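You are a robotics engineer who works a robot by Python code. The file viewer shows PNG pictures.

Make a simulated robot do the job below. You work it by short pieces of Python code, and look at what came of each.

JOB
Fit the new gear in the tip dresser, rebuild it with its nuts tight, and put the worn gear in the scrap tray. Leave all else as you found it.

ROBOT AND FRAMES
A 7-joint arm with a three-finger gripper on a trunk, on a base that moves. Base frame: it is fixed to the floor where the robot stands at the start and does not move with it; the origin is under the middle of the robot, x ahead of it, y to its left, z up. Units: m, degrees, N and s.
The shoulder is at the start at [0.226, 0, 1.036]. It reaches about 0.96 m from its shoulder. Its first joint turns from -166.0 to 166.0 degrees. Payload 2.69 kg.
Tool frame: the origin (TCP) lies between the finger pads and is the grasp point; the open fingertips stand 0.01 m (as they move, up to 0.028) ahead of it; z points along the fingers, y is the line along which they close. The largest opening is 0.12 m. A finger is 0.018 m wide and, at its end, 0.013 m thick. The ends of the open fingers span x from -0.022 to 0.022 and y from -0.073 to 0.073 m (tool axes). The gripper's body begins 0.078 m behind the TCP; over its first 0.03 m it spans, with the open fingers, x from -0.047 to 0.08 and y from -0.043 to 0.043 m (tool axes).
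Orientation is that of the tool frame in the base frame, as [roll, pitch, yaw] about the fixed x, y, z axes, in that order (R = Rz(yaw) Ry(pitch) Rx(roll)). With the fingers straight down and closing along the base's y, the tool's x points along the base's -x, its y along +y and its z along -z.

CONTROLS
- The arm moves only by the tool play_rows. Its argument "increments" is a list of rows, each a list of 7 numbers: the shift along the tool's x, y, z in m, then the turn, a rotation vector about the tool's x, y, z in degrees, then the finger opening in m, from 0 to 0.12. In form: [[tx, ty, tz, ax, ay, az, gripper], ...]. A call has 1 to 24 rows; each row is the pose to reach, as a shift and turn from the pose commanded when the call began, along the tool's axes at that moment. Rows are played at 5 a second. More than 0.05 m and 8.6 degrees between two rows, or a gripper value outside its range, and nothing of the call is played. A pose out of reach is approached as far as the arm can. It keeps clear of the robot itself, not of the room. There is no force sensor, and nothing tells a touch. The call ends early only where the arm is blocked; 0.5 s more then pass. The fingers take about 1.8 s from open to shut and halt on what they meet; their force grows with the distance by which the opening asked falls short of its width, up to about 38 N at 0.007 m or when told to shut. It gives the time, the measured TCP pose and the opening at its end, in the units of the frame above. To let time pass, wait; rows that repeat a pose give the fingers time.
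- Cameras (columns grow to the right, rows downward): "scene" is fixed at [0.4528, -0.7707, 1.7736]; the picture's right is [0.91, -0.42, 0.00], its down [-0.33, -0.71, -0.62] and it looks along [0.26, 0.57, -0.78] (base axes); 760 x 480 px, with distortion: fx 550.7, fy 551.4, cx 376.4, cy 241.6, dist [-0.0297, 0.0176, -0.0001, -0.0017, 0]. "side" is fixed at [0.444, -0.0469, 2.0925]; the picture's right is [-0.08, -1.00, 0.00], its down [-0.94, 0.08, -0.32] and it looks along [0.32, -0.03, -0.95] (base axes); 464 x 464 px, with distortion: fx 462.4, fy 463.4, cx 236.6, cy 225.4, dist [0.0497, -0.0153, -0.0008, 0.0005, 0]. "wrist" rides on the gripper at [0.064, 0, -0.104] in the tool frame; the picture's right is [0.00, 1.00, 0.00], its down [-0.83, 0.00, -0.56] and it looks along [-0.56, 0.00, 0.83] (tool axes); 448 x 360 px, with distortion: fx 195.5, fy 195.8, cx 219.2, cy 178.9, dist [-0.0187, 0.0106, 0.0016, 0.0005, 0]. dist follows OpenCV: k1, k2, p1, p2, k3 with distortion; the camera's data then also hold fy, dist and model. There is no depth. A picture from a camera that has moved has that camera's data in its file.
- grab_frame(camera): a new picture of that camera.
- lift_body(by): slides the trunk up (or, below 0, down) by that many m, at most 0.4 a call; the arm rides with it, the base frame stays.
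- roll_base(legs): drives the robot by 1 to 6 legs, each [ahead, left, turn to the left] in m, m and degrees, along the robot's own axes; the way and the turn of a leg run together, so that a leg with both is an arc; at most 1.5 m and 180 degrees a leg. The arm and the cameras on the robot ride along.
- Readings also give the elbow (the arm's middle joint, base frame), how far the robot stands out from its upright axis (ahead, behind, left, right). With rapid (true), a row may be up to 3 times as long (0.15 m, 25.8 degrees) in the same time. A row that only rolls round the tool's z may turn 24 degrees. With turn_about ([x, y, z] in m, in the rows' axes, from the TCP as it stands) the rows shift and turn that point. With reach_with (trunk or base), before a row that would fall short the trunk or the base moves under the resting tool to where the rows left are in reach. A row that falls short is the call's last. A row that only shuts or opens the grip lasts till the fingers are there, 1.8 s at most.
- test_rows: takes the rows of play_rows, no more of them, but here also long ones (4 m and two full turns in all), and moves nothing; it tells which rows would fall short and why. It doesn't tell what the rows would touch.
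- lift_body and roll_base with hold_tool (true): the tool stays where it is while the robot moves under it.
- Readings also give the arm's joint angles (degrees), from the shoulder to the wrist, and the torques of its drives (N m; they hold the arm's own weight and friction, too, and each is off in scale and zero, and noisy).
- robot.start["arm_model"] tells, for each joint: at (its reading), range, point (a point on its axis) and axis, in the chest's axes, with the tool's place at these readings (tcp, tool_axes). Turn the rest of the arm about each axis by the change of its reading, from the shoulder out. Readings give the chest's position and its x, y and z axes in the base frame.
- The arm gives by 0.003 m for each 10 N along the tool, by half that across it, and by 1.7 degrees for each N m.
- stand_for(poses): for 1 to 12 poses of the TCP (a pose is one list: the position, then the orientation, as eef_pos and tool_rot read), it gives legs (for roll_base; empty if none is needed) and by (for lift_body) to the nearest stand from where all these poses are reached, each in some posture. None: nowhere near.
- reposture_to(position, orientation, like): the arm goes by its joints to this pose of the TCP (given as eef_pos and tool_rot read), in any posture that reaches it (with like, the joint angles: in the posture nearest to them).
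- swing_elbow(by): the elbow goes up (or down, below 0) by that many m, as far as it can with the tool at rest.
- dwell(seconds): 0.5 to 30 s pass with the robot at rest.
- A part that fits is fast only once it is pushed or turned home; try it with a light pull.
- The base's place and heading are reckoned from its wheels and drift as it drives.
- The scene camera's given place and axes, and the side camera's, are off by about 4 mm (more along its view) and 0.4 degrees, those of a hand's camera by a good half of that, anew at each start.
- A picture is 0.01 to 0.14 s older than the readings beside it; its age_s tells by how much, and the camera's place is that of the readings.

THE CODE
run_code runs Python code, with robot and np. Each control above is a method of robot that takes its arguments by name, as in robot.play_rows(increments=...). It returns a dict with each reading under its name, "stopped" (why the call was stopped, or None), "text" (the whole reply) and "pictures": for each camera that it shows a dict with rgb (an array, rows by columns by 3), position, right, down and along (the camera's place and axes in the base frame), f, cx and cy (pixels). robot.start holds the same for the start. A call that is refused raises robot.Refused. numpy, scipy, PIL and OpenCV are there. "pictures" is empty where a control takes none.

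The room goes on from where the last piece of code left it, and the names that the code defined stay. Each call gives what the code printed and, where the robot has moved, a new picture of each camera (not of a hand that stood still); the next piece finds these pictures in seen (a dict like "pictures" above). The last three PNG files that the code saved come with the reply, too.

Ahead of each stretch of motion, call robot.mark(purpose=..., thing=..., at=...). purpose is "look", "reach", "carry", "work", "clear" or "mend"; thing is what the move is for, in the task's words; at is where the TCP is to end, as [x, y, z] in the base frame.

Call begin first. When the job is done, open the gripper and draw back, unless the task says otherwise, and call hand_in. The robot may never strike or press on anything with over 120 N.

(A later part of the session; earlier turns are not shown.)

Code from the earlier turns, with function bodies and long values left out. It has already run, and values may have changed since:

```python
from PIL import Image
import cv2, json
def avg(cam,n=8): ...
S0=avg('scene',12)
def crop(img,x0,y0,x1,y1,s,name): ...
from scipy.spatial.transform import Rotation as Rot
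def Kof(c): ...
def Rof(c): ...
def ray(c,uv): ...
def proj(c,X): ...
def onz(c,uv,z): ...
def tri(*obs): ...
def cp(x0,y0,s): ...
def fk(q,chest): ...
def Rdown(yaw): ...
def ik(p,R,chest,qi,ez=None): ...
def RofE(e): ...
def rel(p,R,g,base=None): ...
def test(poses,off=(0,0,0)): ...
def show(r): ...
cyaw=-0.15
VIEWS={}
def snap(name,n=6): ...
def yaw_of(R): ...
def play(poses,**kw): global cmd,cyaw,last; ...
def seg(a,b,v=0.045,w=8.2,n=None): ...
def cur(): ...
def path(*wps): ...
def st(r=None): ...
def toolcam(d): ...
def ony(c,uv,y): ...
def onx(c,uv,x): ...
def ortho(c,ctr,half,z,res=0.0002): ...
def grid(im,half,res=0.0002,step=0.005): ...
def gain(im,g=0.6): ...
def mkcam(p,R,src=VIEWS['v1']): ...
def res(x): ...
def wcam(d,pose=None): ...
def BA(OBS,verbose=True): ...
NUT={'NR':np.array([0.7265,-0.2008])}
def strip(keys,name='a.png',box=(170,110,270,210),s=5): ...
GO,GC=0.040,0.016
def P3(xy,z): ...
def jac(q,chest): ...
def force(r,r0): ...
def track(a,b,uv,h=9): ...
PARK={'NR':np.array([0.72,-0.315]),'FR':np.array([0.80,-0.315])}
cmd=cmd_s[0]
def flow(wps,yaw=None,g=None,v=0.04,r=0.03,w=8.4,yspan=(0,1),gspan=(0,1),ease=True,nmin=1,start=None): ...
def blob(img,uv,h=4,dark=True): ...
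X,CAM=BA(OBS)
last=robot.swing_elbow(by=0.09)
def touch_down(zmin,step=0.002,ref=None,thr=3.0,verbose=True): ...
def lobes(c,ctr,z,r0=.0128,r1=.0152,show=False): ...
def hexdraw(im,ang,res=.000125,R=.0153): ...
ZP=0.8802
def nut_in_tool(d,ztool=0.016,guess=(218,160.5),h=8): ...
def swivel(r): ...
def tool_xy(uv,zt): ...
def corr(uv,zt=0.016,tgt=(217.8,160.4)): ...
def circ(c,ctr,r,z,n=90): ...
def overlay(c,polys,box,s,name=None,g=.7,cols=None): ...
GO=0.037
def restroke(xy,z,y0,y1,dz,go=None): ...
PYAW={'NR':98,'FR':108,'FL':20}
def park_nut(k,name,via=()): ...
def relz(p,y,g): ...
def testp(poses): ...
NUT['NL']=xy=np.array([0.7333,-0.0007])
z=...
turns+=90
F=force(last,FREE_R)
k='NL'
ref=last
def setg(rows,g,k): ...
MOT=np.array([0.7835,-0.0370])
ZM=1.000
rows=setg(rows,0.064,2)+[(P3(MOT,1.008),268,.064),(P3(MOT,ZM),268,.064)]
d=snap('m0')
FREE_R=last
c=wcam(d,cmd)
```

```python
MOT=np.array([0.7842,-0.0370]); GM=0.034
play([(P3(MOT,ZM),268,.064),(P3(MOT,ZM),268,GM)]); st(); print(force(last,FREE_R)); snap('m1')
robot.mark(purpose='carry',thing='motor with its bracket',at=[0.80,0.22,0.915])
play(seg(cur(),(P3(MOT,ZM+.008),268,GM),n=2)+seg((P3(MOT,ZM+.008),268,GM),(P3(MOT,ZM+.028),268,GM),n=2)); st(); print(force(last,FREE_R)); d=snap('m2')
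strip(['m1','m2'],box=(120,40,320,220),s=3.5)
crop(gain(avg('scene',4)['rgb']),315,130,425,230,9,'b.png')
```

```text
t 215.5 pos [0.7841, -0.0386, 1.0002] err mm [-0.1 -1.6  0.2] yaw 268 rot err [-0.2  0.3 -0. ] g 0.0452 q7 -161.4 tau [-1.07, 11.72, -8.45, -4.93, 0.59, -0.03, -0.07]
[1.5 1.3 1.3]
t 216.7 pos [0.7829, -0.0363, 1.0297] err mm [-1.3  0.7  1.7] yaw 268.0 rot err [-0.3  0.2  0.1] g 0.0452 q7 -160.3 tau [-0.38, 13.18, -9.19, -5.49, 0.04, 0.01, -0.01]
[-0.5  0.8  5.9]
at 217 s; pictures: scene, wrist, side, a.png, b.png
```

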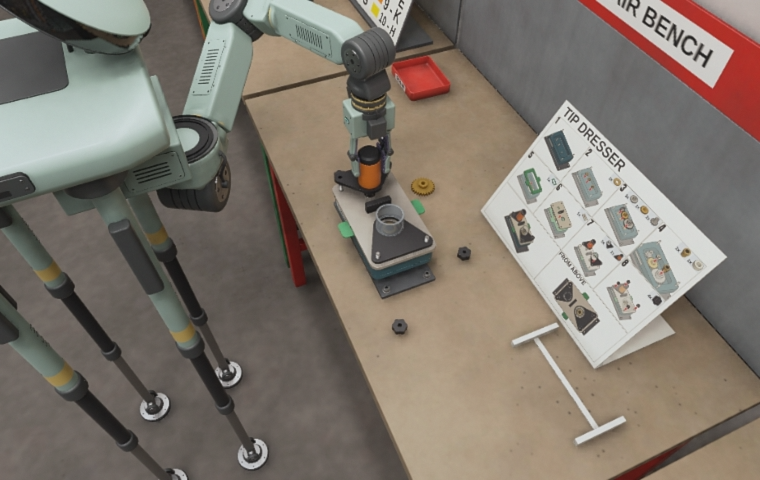

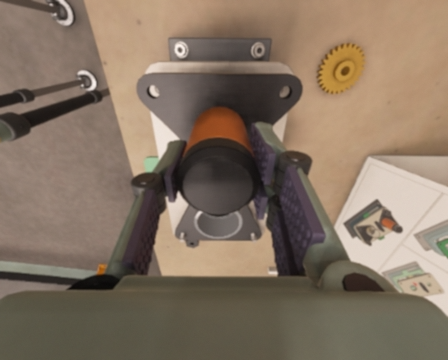

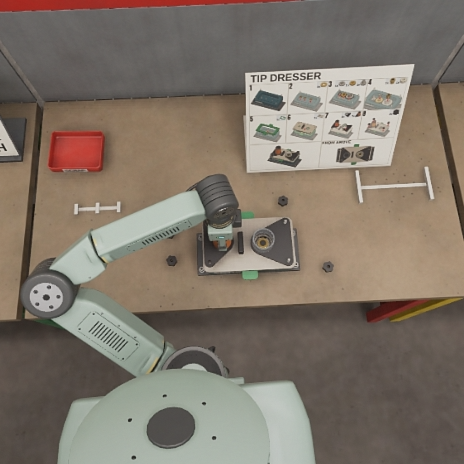

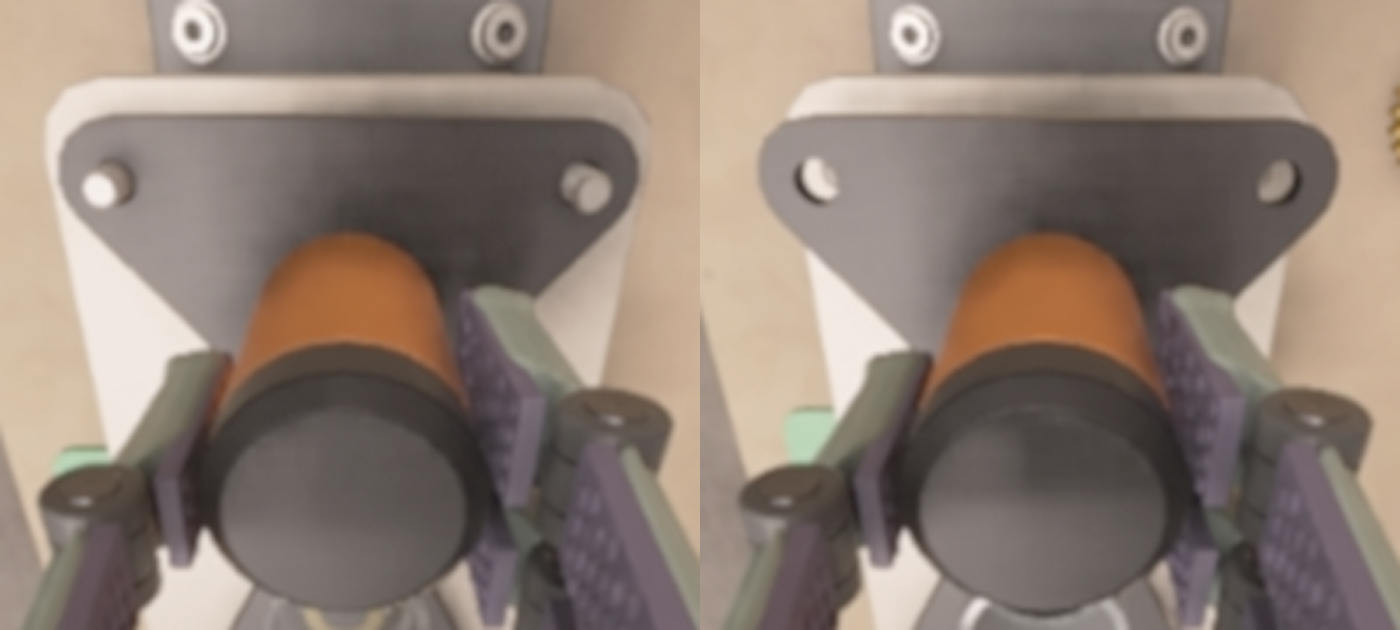

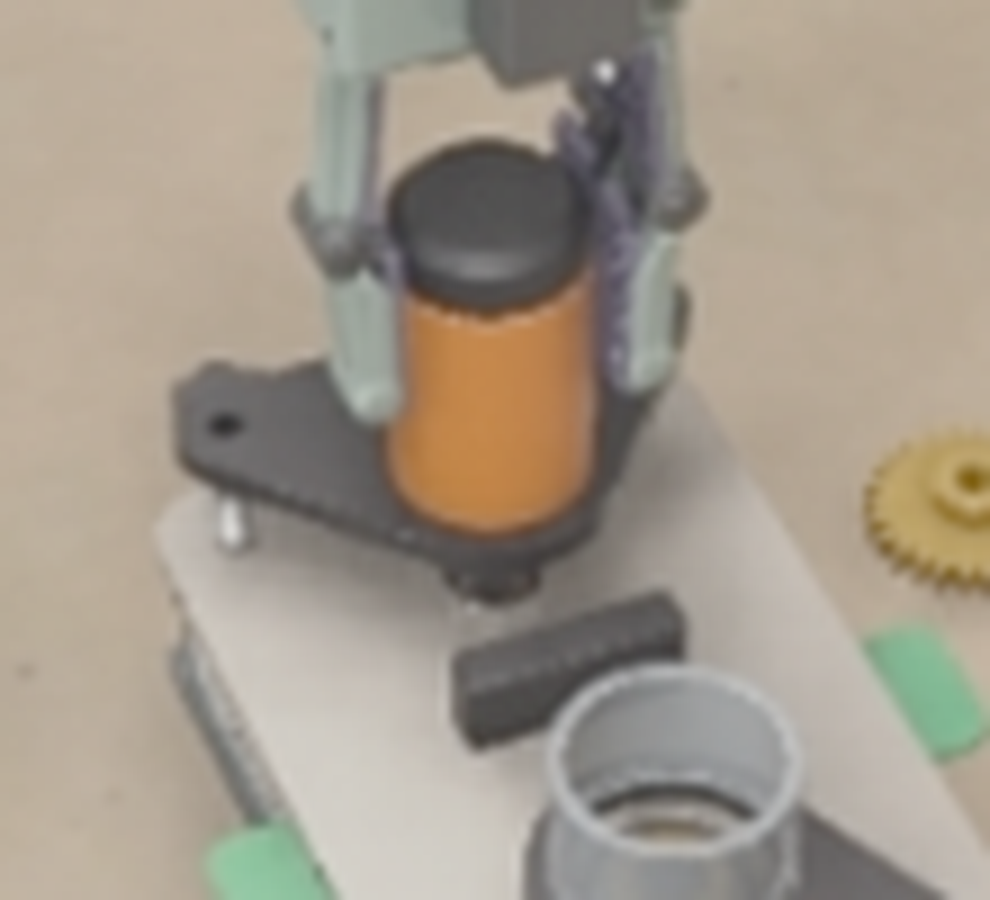

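```python
Sx=dict(CAM['S']); Sx['rgb']=avg('scene',10)['rgb']
def SS(n=6):
    c=dict(CAM['S']); c['rgb']=avg('scene',n)['rgb']; return c
def DD(n=6):
    c=dict(CAM['D']); c['rgb']=avg('side',n)['rgb']; return c
a=overlay(Sx,[circ(Sx,MOT,.012,.931,30)],(352,175,388,208),18,g=.55)
b=overlay(Sx,[],(352,175,388,208),18,g=.55)
Image.fromarray(np.hstack([a,b])).save('a.png')
crop(S0['rgb'],535,190,625,285,11,'b.png')
```

```text
at 217 s; pictures: a.png, b.png
```

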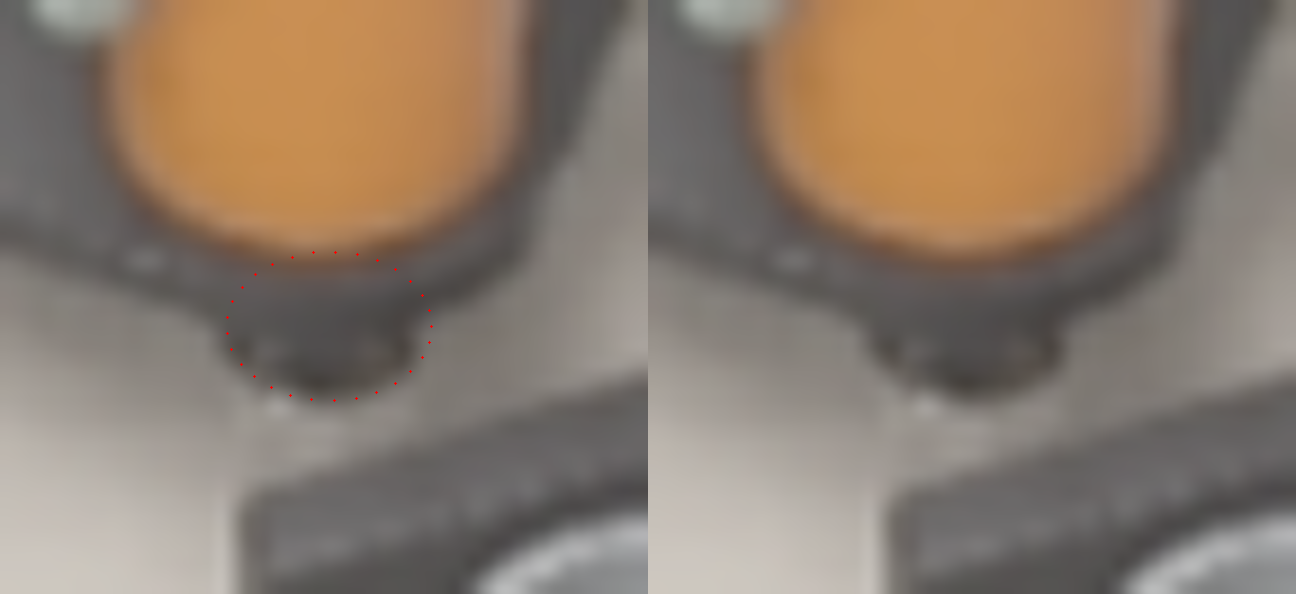

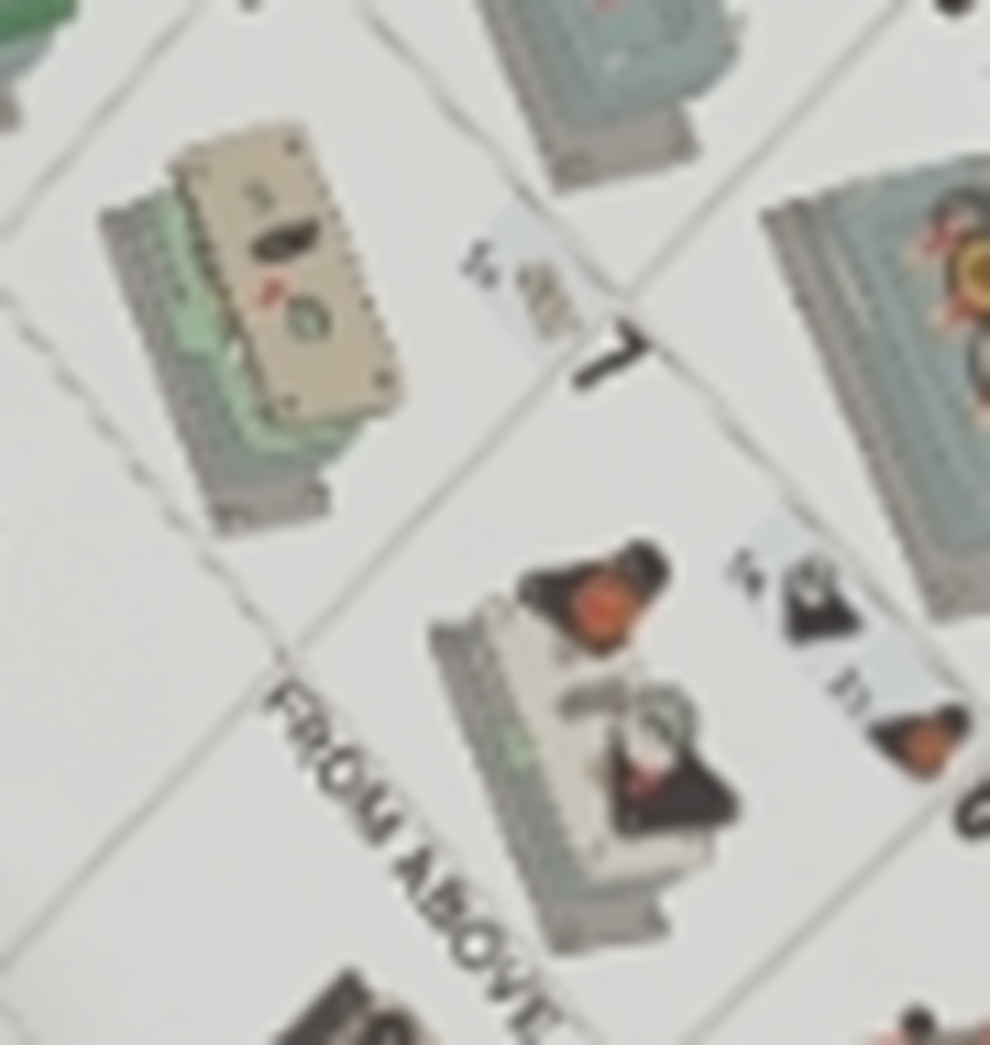

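```python
PARK['M']=np.array([0.81,0.215])
rows=flow([P3(MOT,1.045),P3(PARK['M'],1.04),P3(PARK['M'],0.93)],r=[0.015,0.06],v=0.035)
rows+=seg(rows[-1],(P3(PARK['M'],0.920),268,GM),n=2)
play(rows); st(); ref=last; print(last['elbow'])
print(touch_down(0.908,0.003,ref)); snap('m3')
crop(gain(avg('scene',4)['rgb']),290,60,430,230,6,'b.png')
```

```text
t 220.7 pos [0.8077, 0.2163, 0.922] err mm [-2.3  1.3  2. ] yaw 268.0 rot err [0.1 0.1 0. ] g 0.0452 q7 -122.3 tau [-0.39, 16.91, -11.52, -2.5, 0.0, -0.02, -0.06]
[0.4908, 0.3874, 1.1236]
z 0.917 read [0.8079, 0.2154, 0.9178] F [ 0.3  0.1 -0.9]
z 0.914 read [0.808, 0.2155, 0.9177] F [ 0.5  0.2 -8.7]
True
at 222 s; pictures: scene, wrist, side, b.png
```

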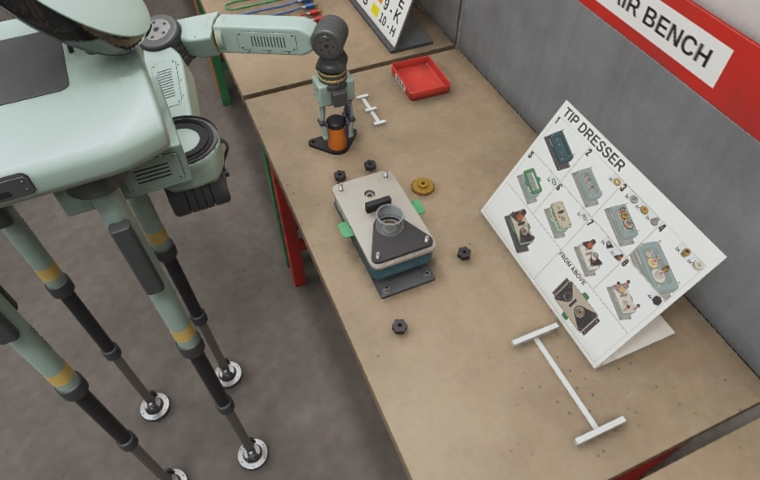

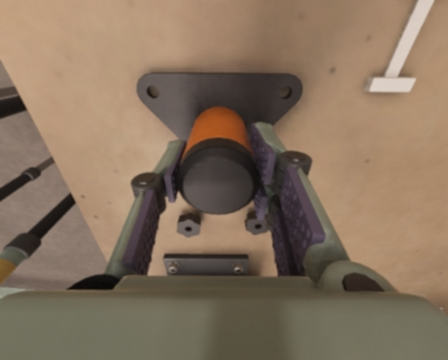

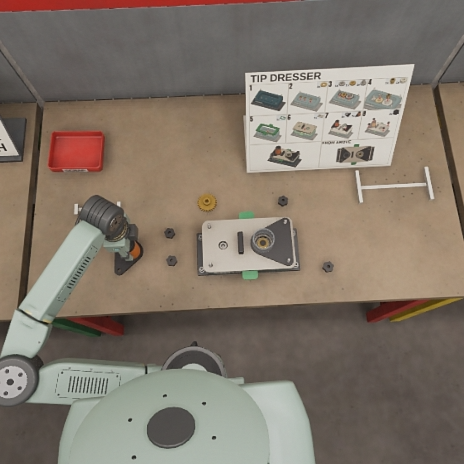

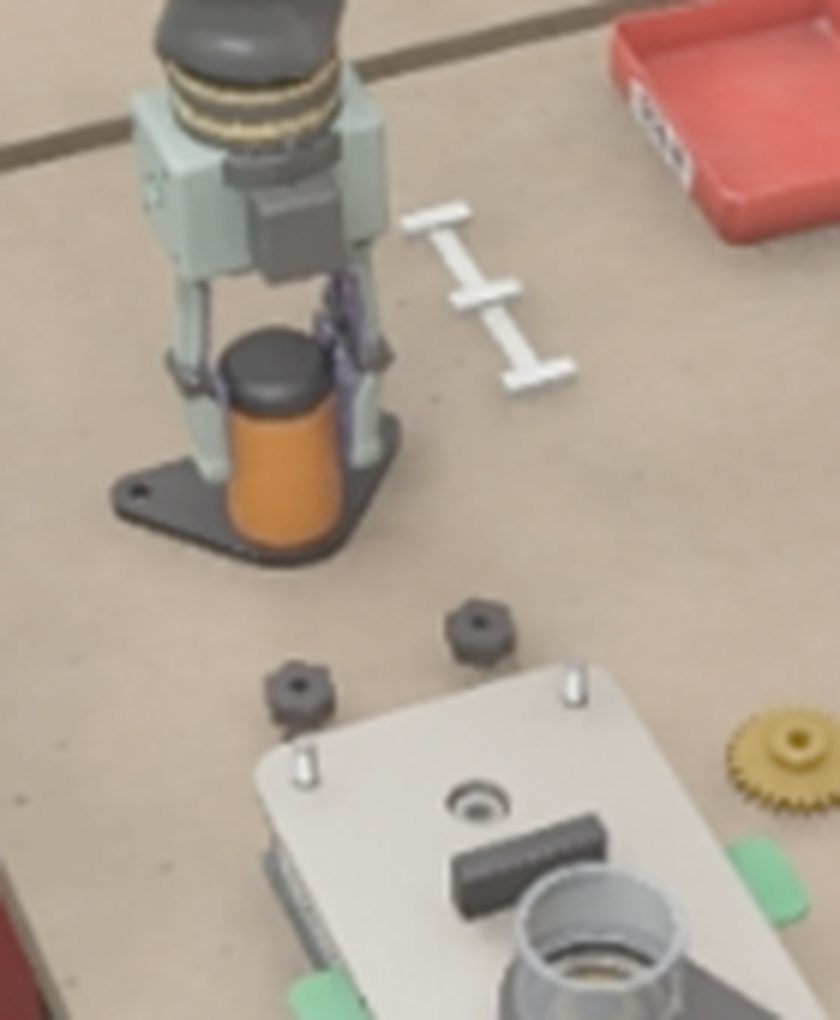

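```python
robot.mark(purpose='clear',thing='motor with its bracket',at=[*PARK['M'],0.98])
play([(P3(PARK['M'],.916),268,GM),(P3(PARK['M'],.916),268,.064)]); snap('m4')
GUA=np.array([0.7802,-0.1410]); ZG=0.975
robot.mark(purpose='reach',thing='chip guard',at=[*GUA,ZG])
rows=seg(cur(),(P3(PARK['M'],0.945),268,.064),n=1)
rows+=flow([P3(PARK['M'],1.025),P3(GUA,1.025),P3(GUA,0.99)],yaw=88,r=[0.04,0.03],start=rows[-1],yspan=(0,1))
rows=setg(rows,0.072,5)+[(P3(GUA,ZG),88,.072)]
print(len(rows))
play(rows); st(); print(last['elbow'],last['joint angles']); d=snap('g0'); FREE_R=last
c=wcam(d,cmd)
overlay(c,[circ(c,GUA,.027,.937),circ(c,GUA,.027,.9735),circ(c,NUT['NR'],.003,.947,20),circ(c,NUT['FR'],.003,.947,20)],(100,10,340,240),5,'a.png')
```

```text
24
t 227.8 pos [0.7759, -0.1409, 0.9769] err mm [-4.3  0.1  1.9] yaw 88 rot err [ 0.3  0.2 -0.1] g 0.0719 q7 0.7 tau [-0.72, 14.17, -9.12, -2.79, 0.0, -0.15, -0.15]
[0.755, 0.2157, 1.1399] [-35.3, 105.2, 68.9, 121.8, 65.5, 99.3, 0.7]
at 228 s; pictures: scene, wrist, side, a.png
```

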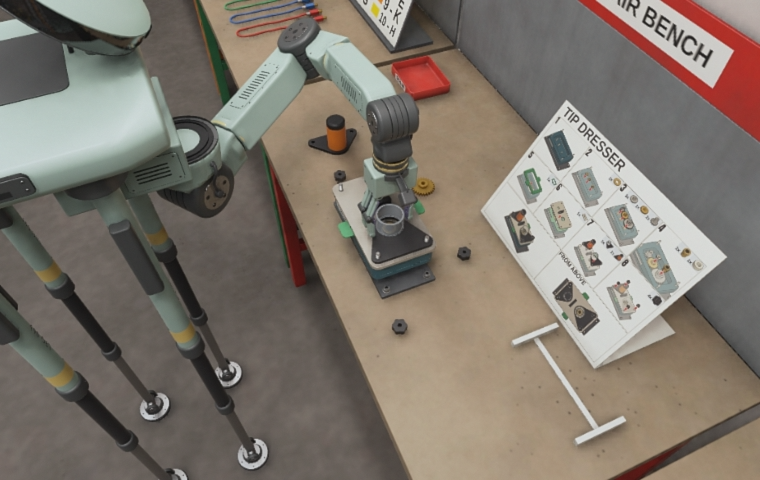

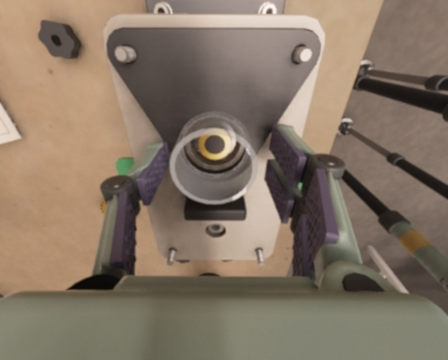

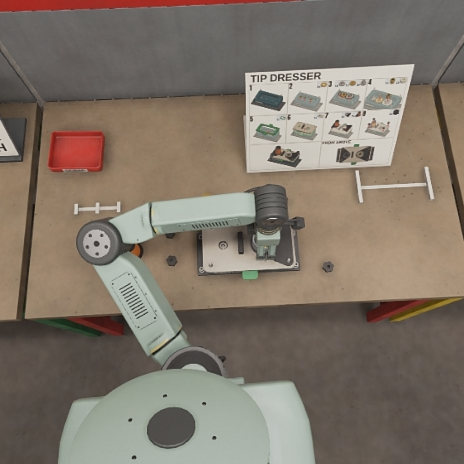

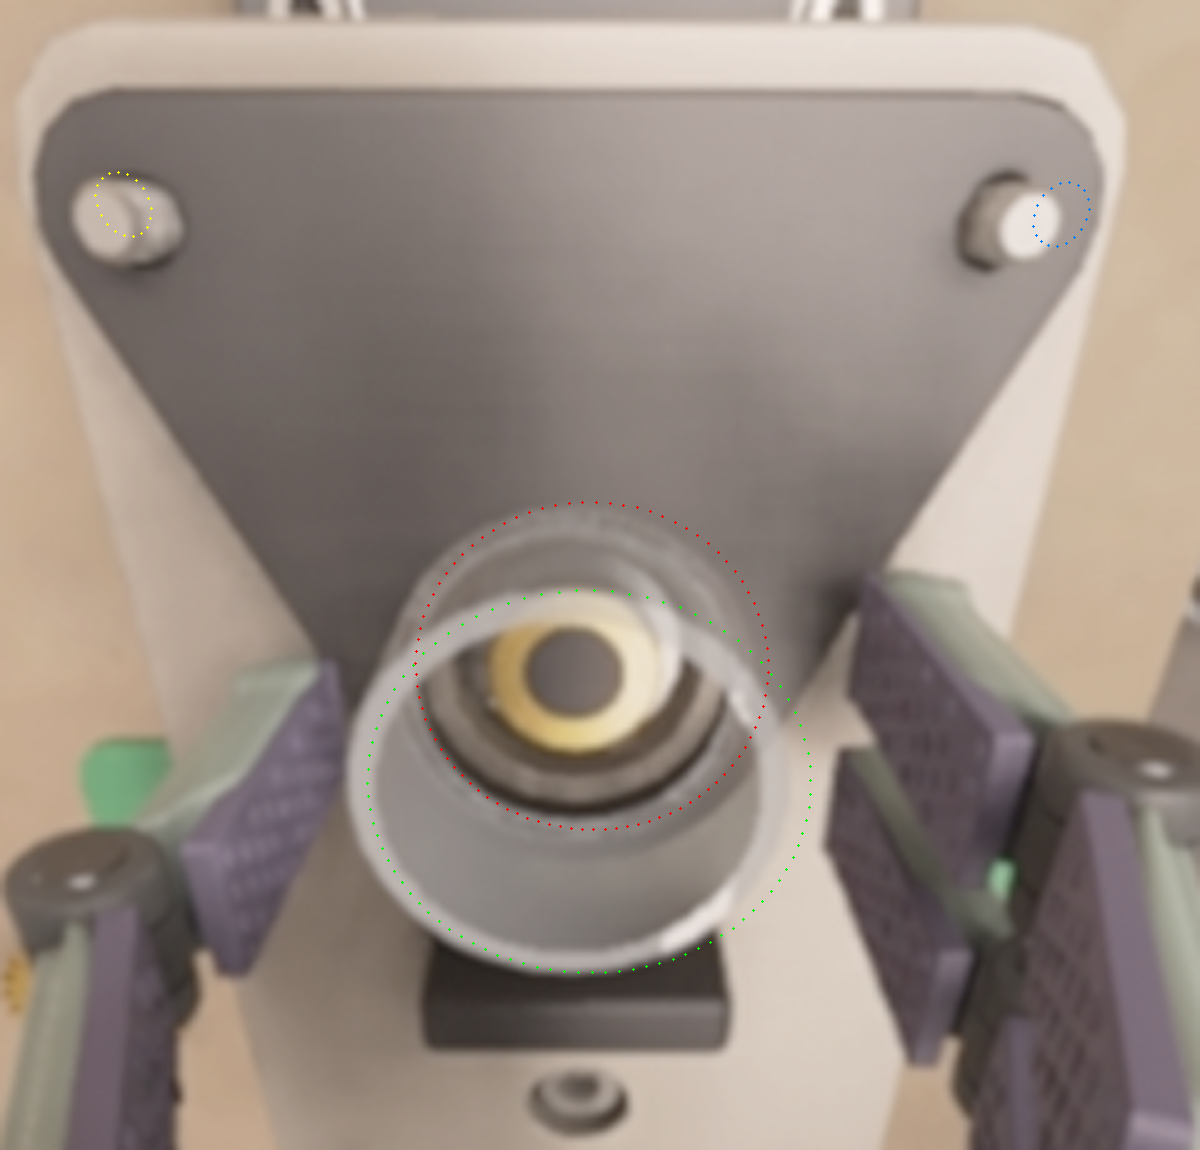

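```python
GUA=np.array([0.7815,-0.1408]); GG=0.042
play([(P3(GUA,ZG),88,.072)]); st(); d=snap('g0b'); FREE_R=last
print(track(VIEWS['g0']['rgb'],d['rgb'],[(124,54),(303,54),(214,144),(216,229)],6)-np.array([(124,54),(303,54),(214,144),(216,229)]))
play([(P3(GUA,ZG),88,GG)]); st(); print(force(last,FREE_R)); snap('g1')
robot.mark(purpose='carry',thing='chip guard',at=[0.83,-0.31,0.892])
play(seg(cur(),(P3(GUA,ZG+.008),88,GG),n=2)+seg((P3(GUA,ZG+.008),88,GG),(P3(GUA,ZG+.022),88,GG),n=2)); st(); print(force(last,FREE_R)); d=snap('g2')
strip(['g1','g2'],box=(95,10,345,250),s=3)
```

```text
t 228.4 pos [0.7811, -0.1401, 0.9783] err mm [-0.4  0.7  3.3] yaw 88 rot err [0.2 0.2 0.1] g 0.0719 q7 1.0 tau [-0.07, 13.82, -8.98, -3.2, 0.02, -0.01, -0.06]
[[ 6.1143 -0.8906]
 [ 5.6269 -0.5438]
 [ 1.4322 -0.7387]
 [ 2.4336 -0.2987]]
t 229.4 pos [0.7812, -0.1401, 0.9784] err mm [-0.3  0.7  3.4] yaw 88 rot err [0.2 0.2 0.1] g 0.0544 q7 1.0 tau [-0.37, 14.19, -8.82, -2.99, -0.2, -0.09, -0.06]
[-0.8  0.   0.1]
t 230.6 pos [0.7792, -0.1413, 0.999] err mm [-2.3 -0.5  2. ] yaw 88.0 rot err [0.3 0.2 0.1] g 0.0544 q7 1.4 tau [0.25, 14.66, -9.27, -3.84, -0.17, 0.0, -0.07]
[-0.4 -0.   2.7]
at 231 s; pictures: scene, wrist, side, a.png
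```

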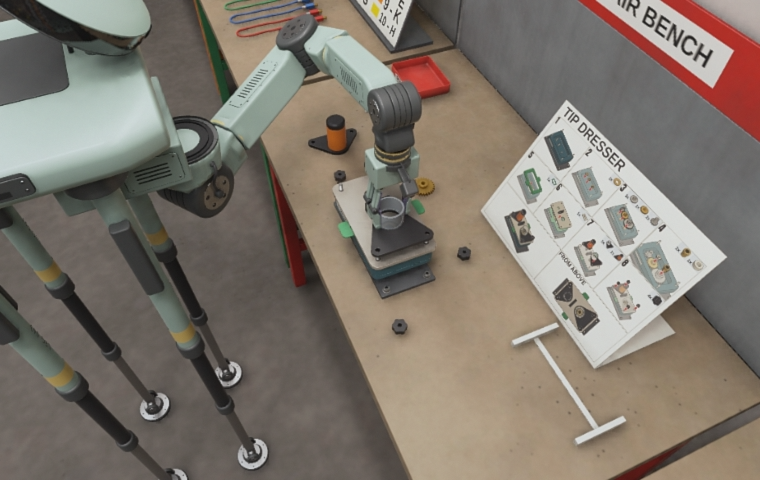

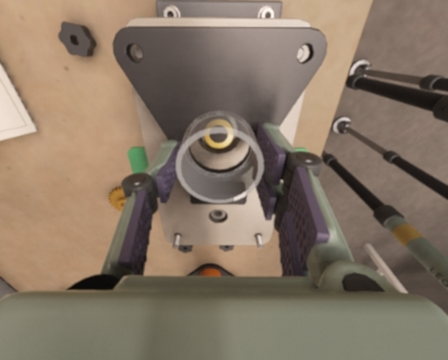

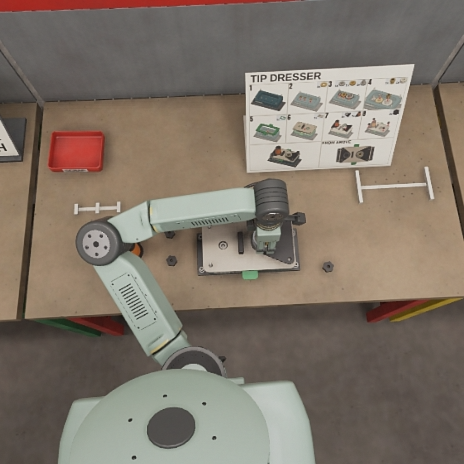

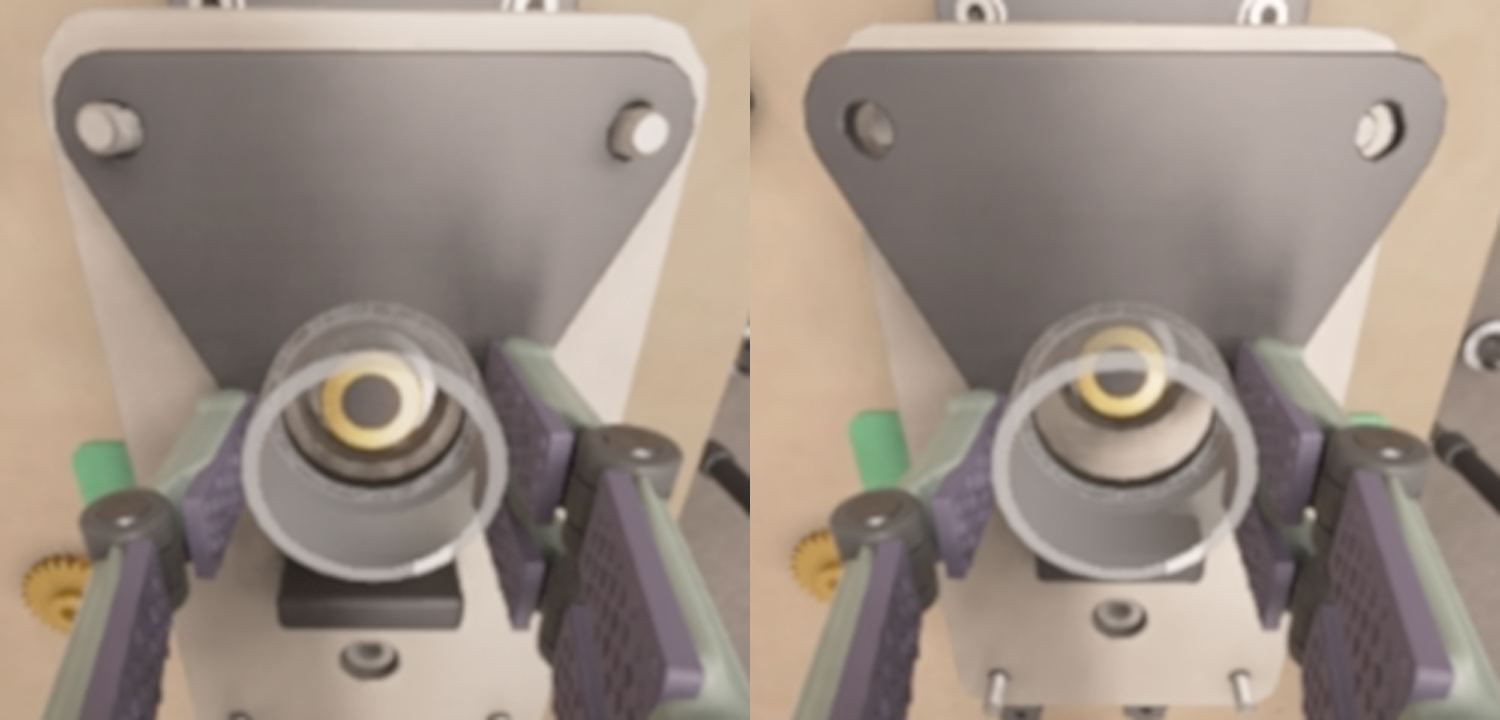

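```python
PARK['G']=np.array([0.835,-0.315])
rows=flow([P3(GUA,1.012),P3(PARK['G'],1.012),P3(PARK['G'],0.905)],r=[0.015,0.04],v=0.035)
rows+=seg(rows[-1],(P3(PARK['G'],0.896),88,GG),n=2)
play(rows); st(); ref=last; print(last['elbow'])
print(touch_down(0.885,0.0025,ref)); snap('g3')
```

```text
t 233.5 pos [0.8336, -0.3135, 0.8967] err mm [-1.4  1.5  0.7] yaw 88.0 rot err [-0.1 -0.1  0.1] g 0.0544 q7 0.8 tau [-0.66, 18.93, -10.67, -2.86, -0.11, -0.19, -0.07]
[0.8065, 0.0467, 1.118]
z 0.8935 read [0.8338, -0.3148, 0.8954] F [-0.5  0.4  0.2]
z 0.891 read [0.8338, -0.3149, 0.895] F [-1.4  0.2 -5. ]
True
at 234 s; pictures: scene, wrist, side
```

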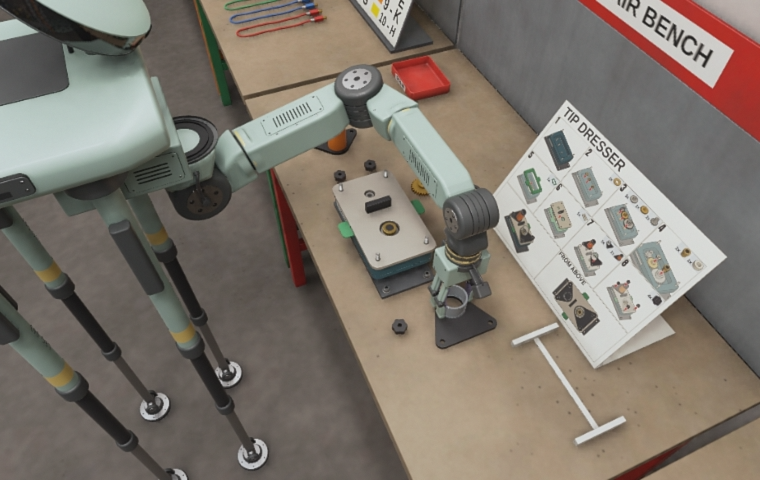

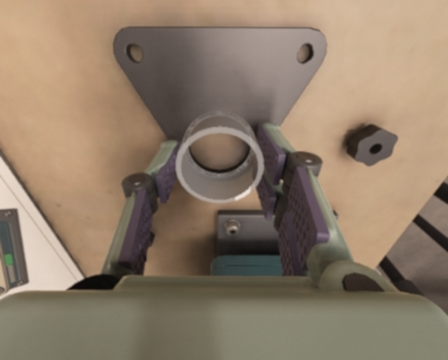

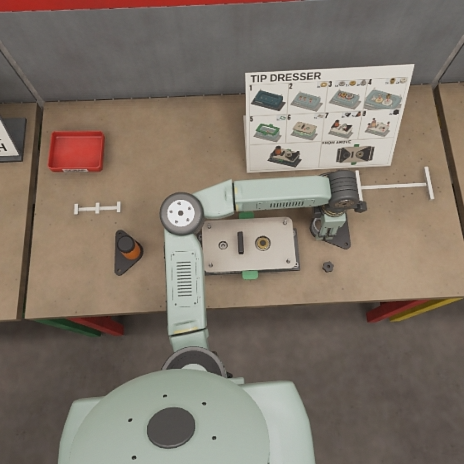

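```python
robot.mark(purpose='clear',thing='chip guard',at=[*PARK['G'],0.94])
play([(P3(PARK['G'],.892),88,GG),(P3(PARK['G'],.892),88,.072)]); snap('g4')
COV=np.array([0.7828,-0.0823]); ZC=0.963
robot.mark(purpose='reach',thing='cover',at=[*COV,ZC])
rows=seg(cur(),(P3(PARK['G'],0.92),88,.072),n=1)
rows+=flow([P3(PARK['G'],1.005),P3(COV,1.005),P3(COV,0.975)],yaw=-2,r=[0.05,0.03],start=rows[-1],yspan=(0,.9))
rows=setg(rows,0.03,4)+[(P3(COV,ZC+.003),-2,.03),(P3(COV,ZC),-2,.03)]
play(rows); st(); print(last['elbow'],last['joint angles']); d=snap('c0'); FREE_R=last
c=wcam(d,cmd)
def rect(c,ctr,hx,hy,z,yaw=-2.05,n=12):
    R2=Rot.from_euler('z',yaw,degrees=True).as_matrix()[:2,:2]; cs=np.array([(hx,hy),(hx,-hy),(-hx,-hy),(-hx,hy),(hx,hy)])
    Q=np.vstack([np.linspace(cs[i],cs[i+1],n) for i in range(4)])@R2.T+ctr[:2]; return proj(c,np.c_[Q,np.full(len(Q),z)])
overlay(c,[rect(c,COV,.026,.0054,.951)]+[circ(c,NUT[k],.003,.947,20) for k in NUT],(0,20,448,280),3,'a.png')
strip(['c0'],'b.png',box=(170,100,270,220),s=8)
```

```text
t 238.8 pos [0.7811, -0.083, 0.9647] err mm [-1.7 -0.7  1.7] yaw -2 rot err [-0.3  0.1 -0.1] g 0.0303 q7 97.1 tau [-0.02, 14.12, -8.31, -3.18, -0.05, -0.08, -0.12]
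[0.7176, 0.2671, 1.1293] [-46.3, 103.3, 68.0, 126.7, 65.9, 98.5, 97.1]
at 239 s; pictures: scene, wrist, side, a.png, b.png
```

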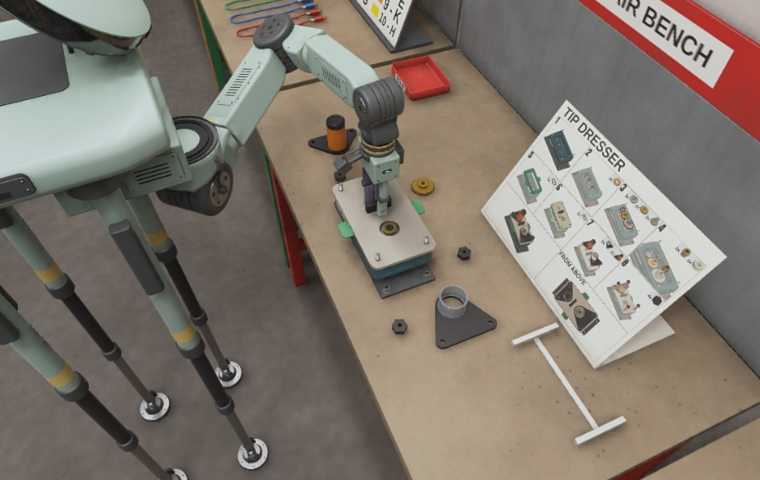

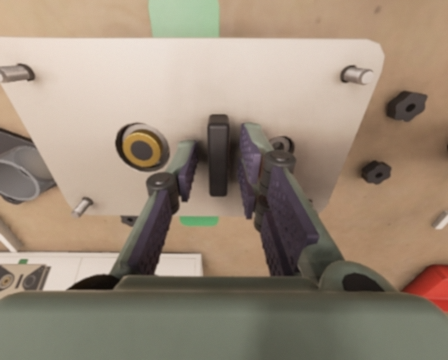

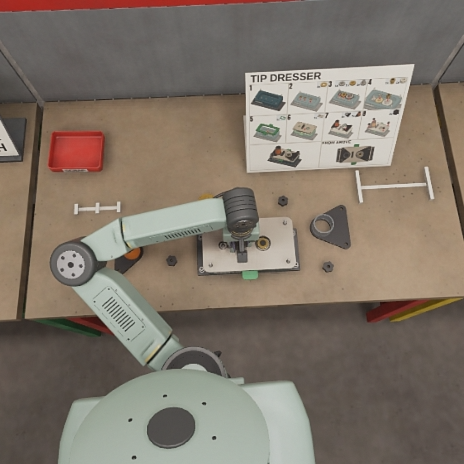

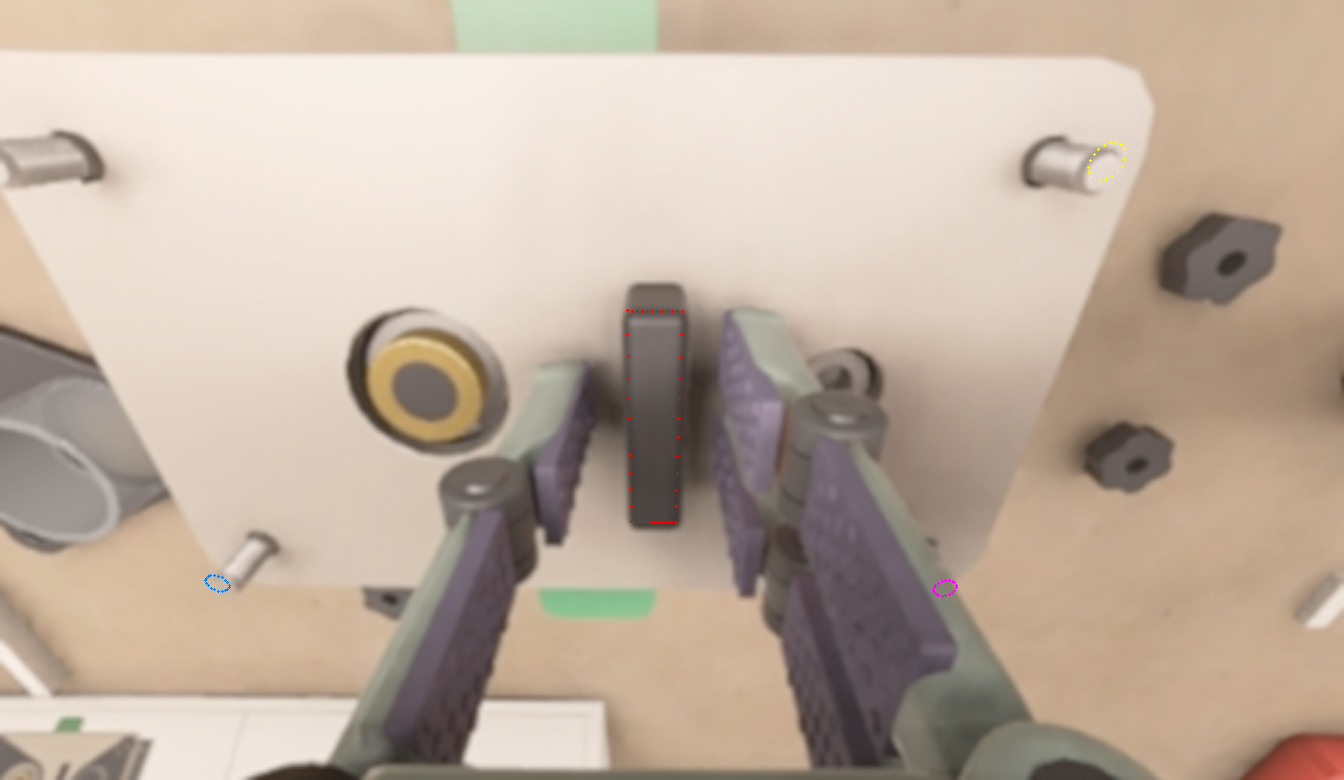

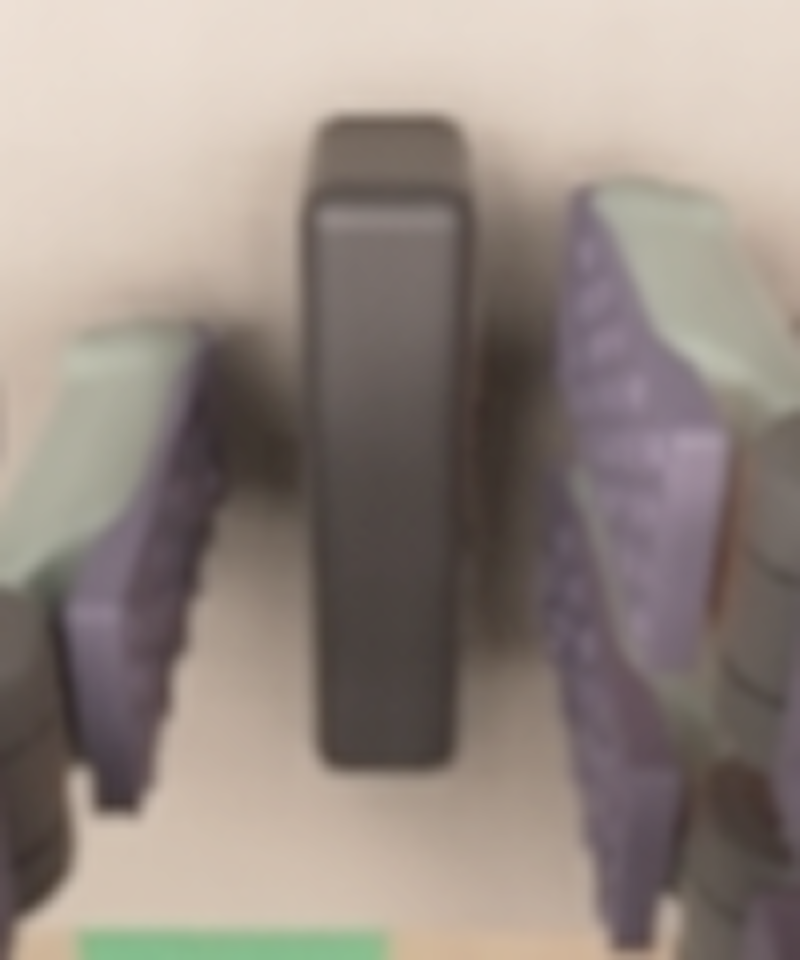

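```python
GV=0.0
play([(P3(COV,ZC),-2,GV)]); st(); print(force(last,FREE_R)); snap('c1'); S1=SS()
robot.mark(purpose='carry',thing='cover',at=[0.75,-0.50,0.888])
play(seg(cur(),(P3(COV,ZC+.008),-2,GV),n=3)); st(); F=force(last,FREE_R); print(F); snap('c2')
if F[2]<14:
    play(seg(cur(),(P3(COV,ZC+.032),-2,GV),n=4)); st(); print(force(last,FREE_R)); d=snap('c3')
Image.fromarray(np.vstack([cv2.resize(VIEWS[k]['rgb'][0:280],None,fx=2.2,fy=2.2,interpolation=cv2.INTER_CUBIC) for k in('c1','c3') if k in VIEWS])).save('a.png')
crop(gain(avg('scene',6)['rgb'],.8),315,140,455,305,7,'b.png')
```

```text
t 239.7 pos [0.7811, -0.083, 0.9646] err mm [-1.7 -0.7  1.6] yaw -2 rot err [ 0.1 -0.   0.1] g 0.0138 q7 96.8 tau [-0.45, 14.13, -8.75, -3.54, 0.03, 0.0, 0.01]
[0.4 0.5 1.4]
t 240.6 pos [0.782, -0.0804, 0.9698] err mm [-0.8  1.9 -1.2] yaw -2.0 rot err [0.1 0.2 0.1] g 0.0138 q7 97.2 tau [-0.54, 14.29, -11.1, -4.14, -0.04, -0.19, -0.09]
[ 0.1 -0.3  7.3]
t 241.7 pos [0.7813, -0.0814, 0.9963] err mm [-1.5  0.9  1.3] yaw -2.0 rot err [ 0.   0.2 -0.1] g 0.0138 q7 97.5 tau [-0.26, 14.81, -10.83, -4.41, -0.09, -0.15, -0.08]
[-0.  -0.2  7.7]
at 242 s; pictures: scene, wrist, side, a.png, b.png
```

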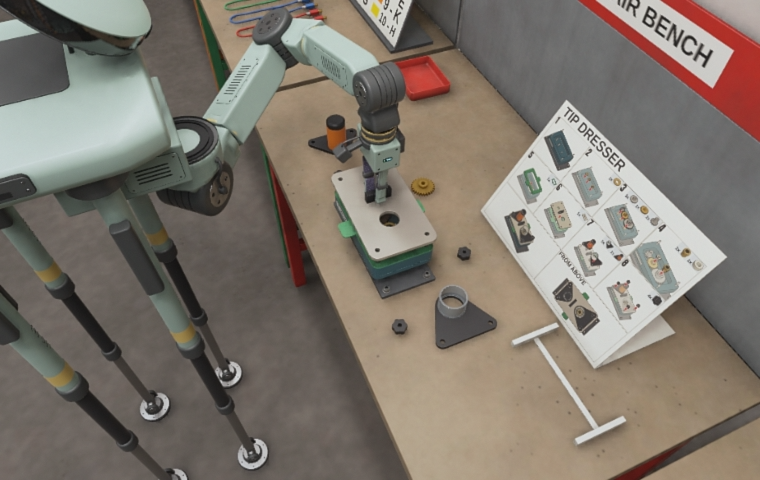

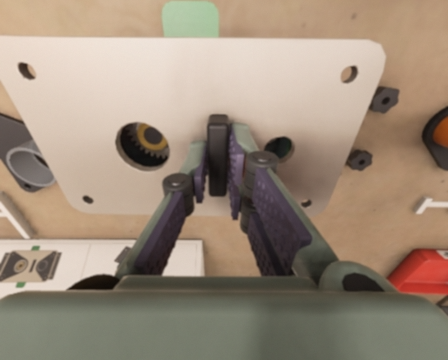

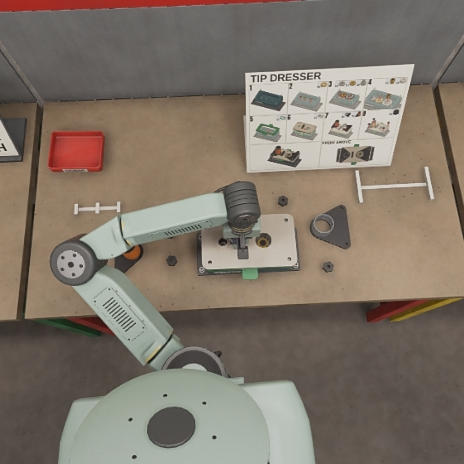

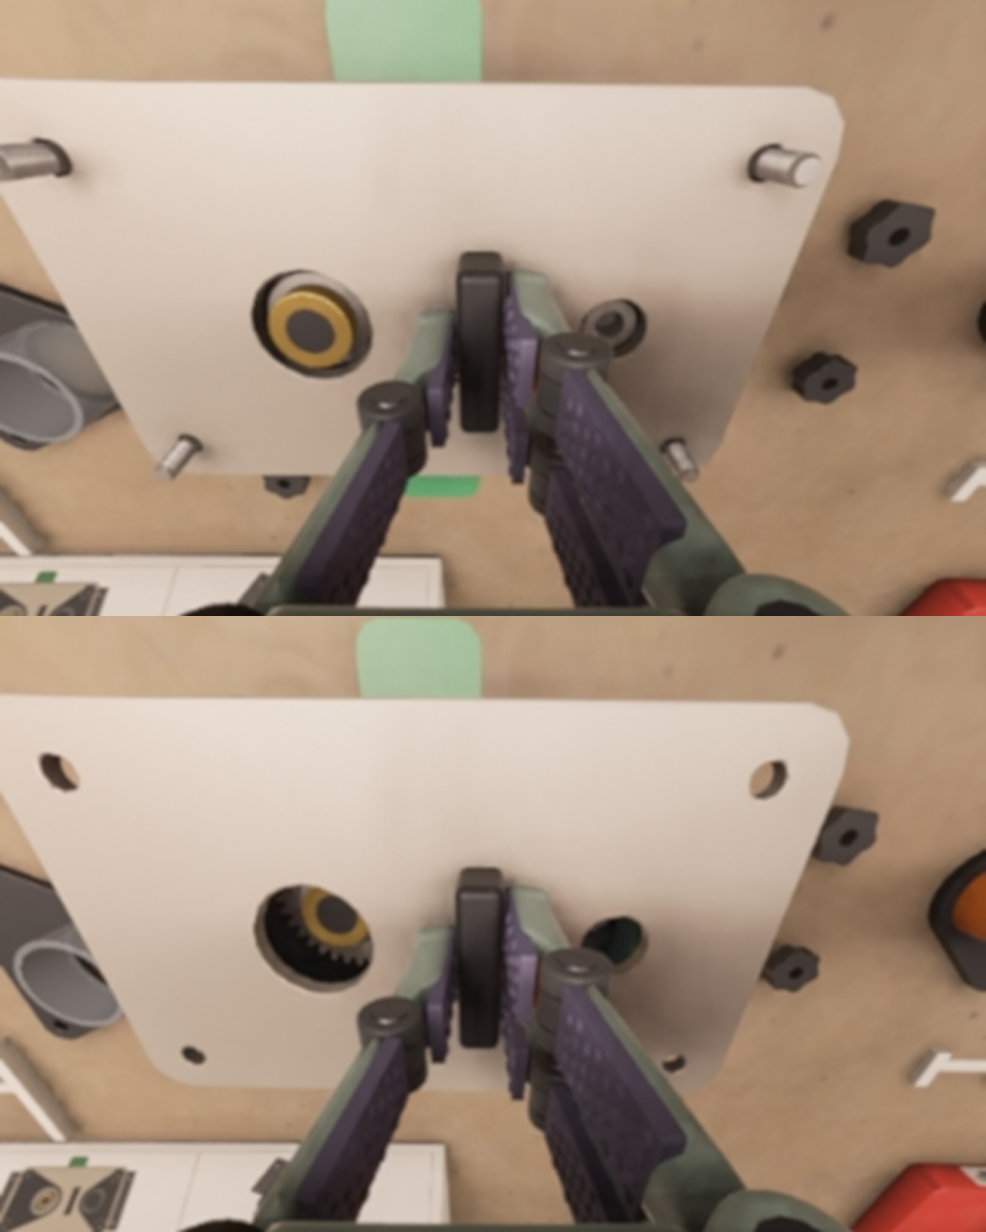

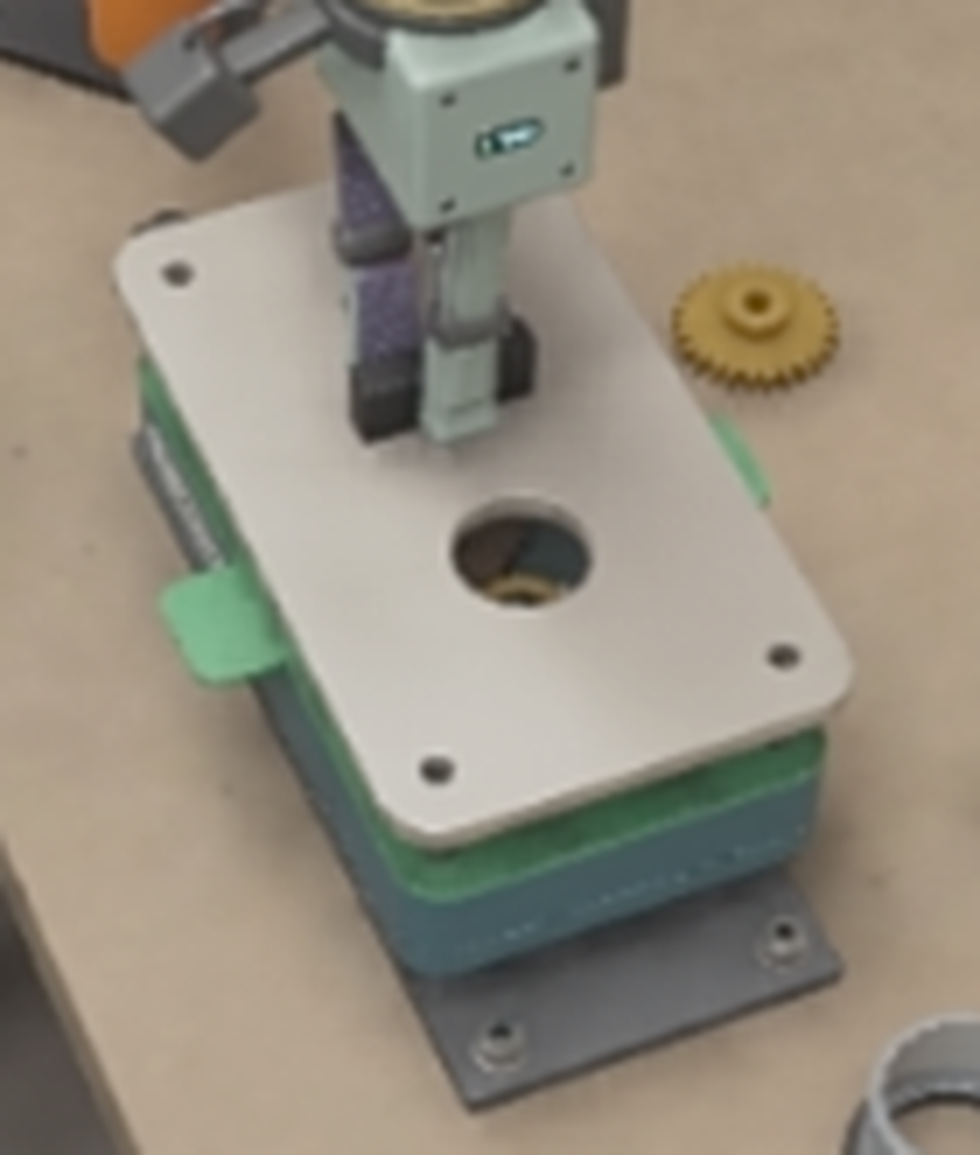

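```python
PARK['C']=np.array([0.745,-0.515])
rows=flow([P3(COV,1.02),P3(PARK['C'],1.02),P3(PARK['C'],0.915)],r=[0.022,0.05],v=0.035)
play(rows); st(); ref=last; print(last['elbow']); snap('c4')
S2=SS(12); D2=DD(12)
crop(gain(S2['rgb'],.8),325,160,450,290,9,'a.png'); crop(gain(D2['rgb'],.8),185,190,315,290,9,'b.png')
```

```text
t 246.3 pos [0.746, -0.5161, 0.9165] err mm [ 1.  -1.1  1.5] yaw -2.0 rot err [-0.2  0.   0.1] g 0.0138 q7 86.5 tau [0.22, 28.08, -11.65, -2.47, 0.0, -0.17, -0.01]
[0.7485, -0.1545, 1.1256]
at 246 s; pictures: scene, wrist, side, a.png, b.png
```

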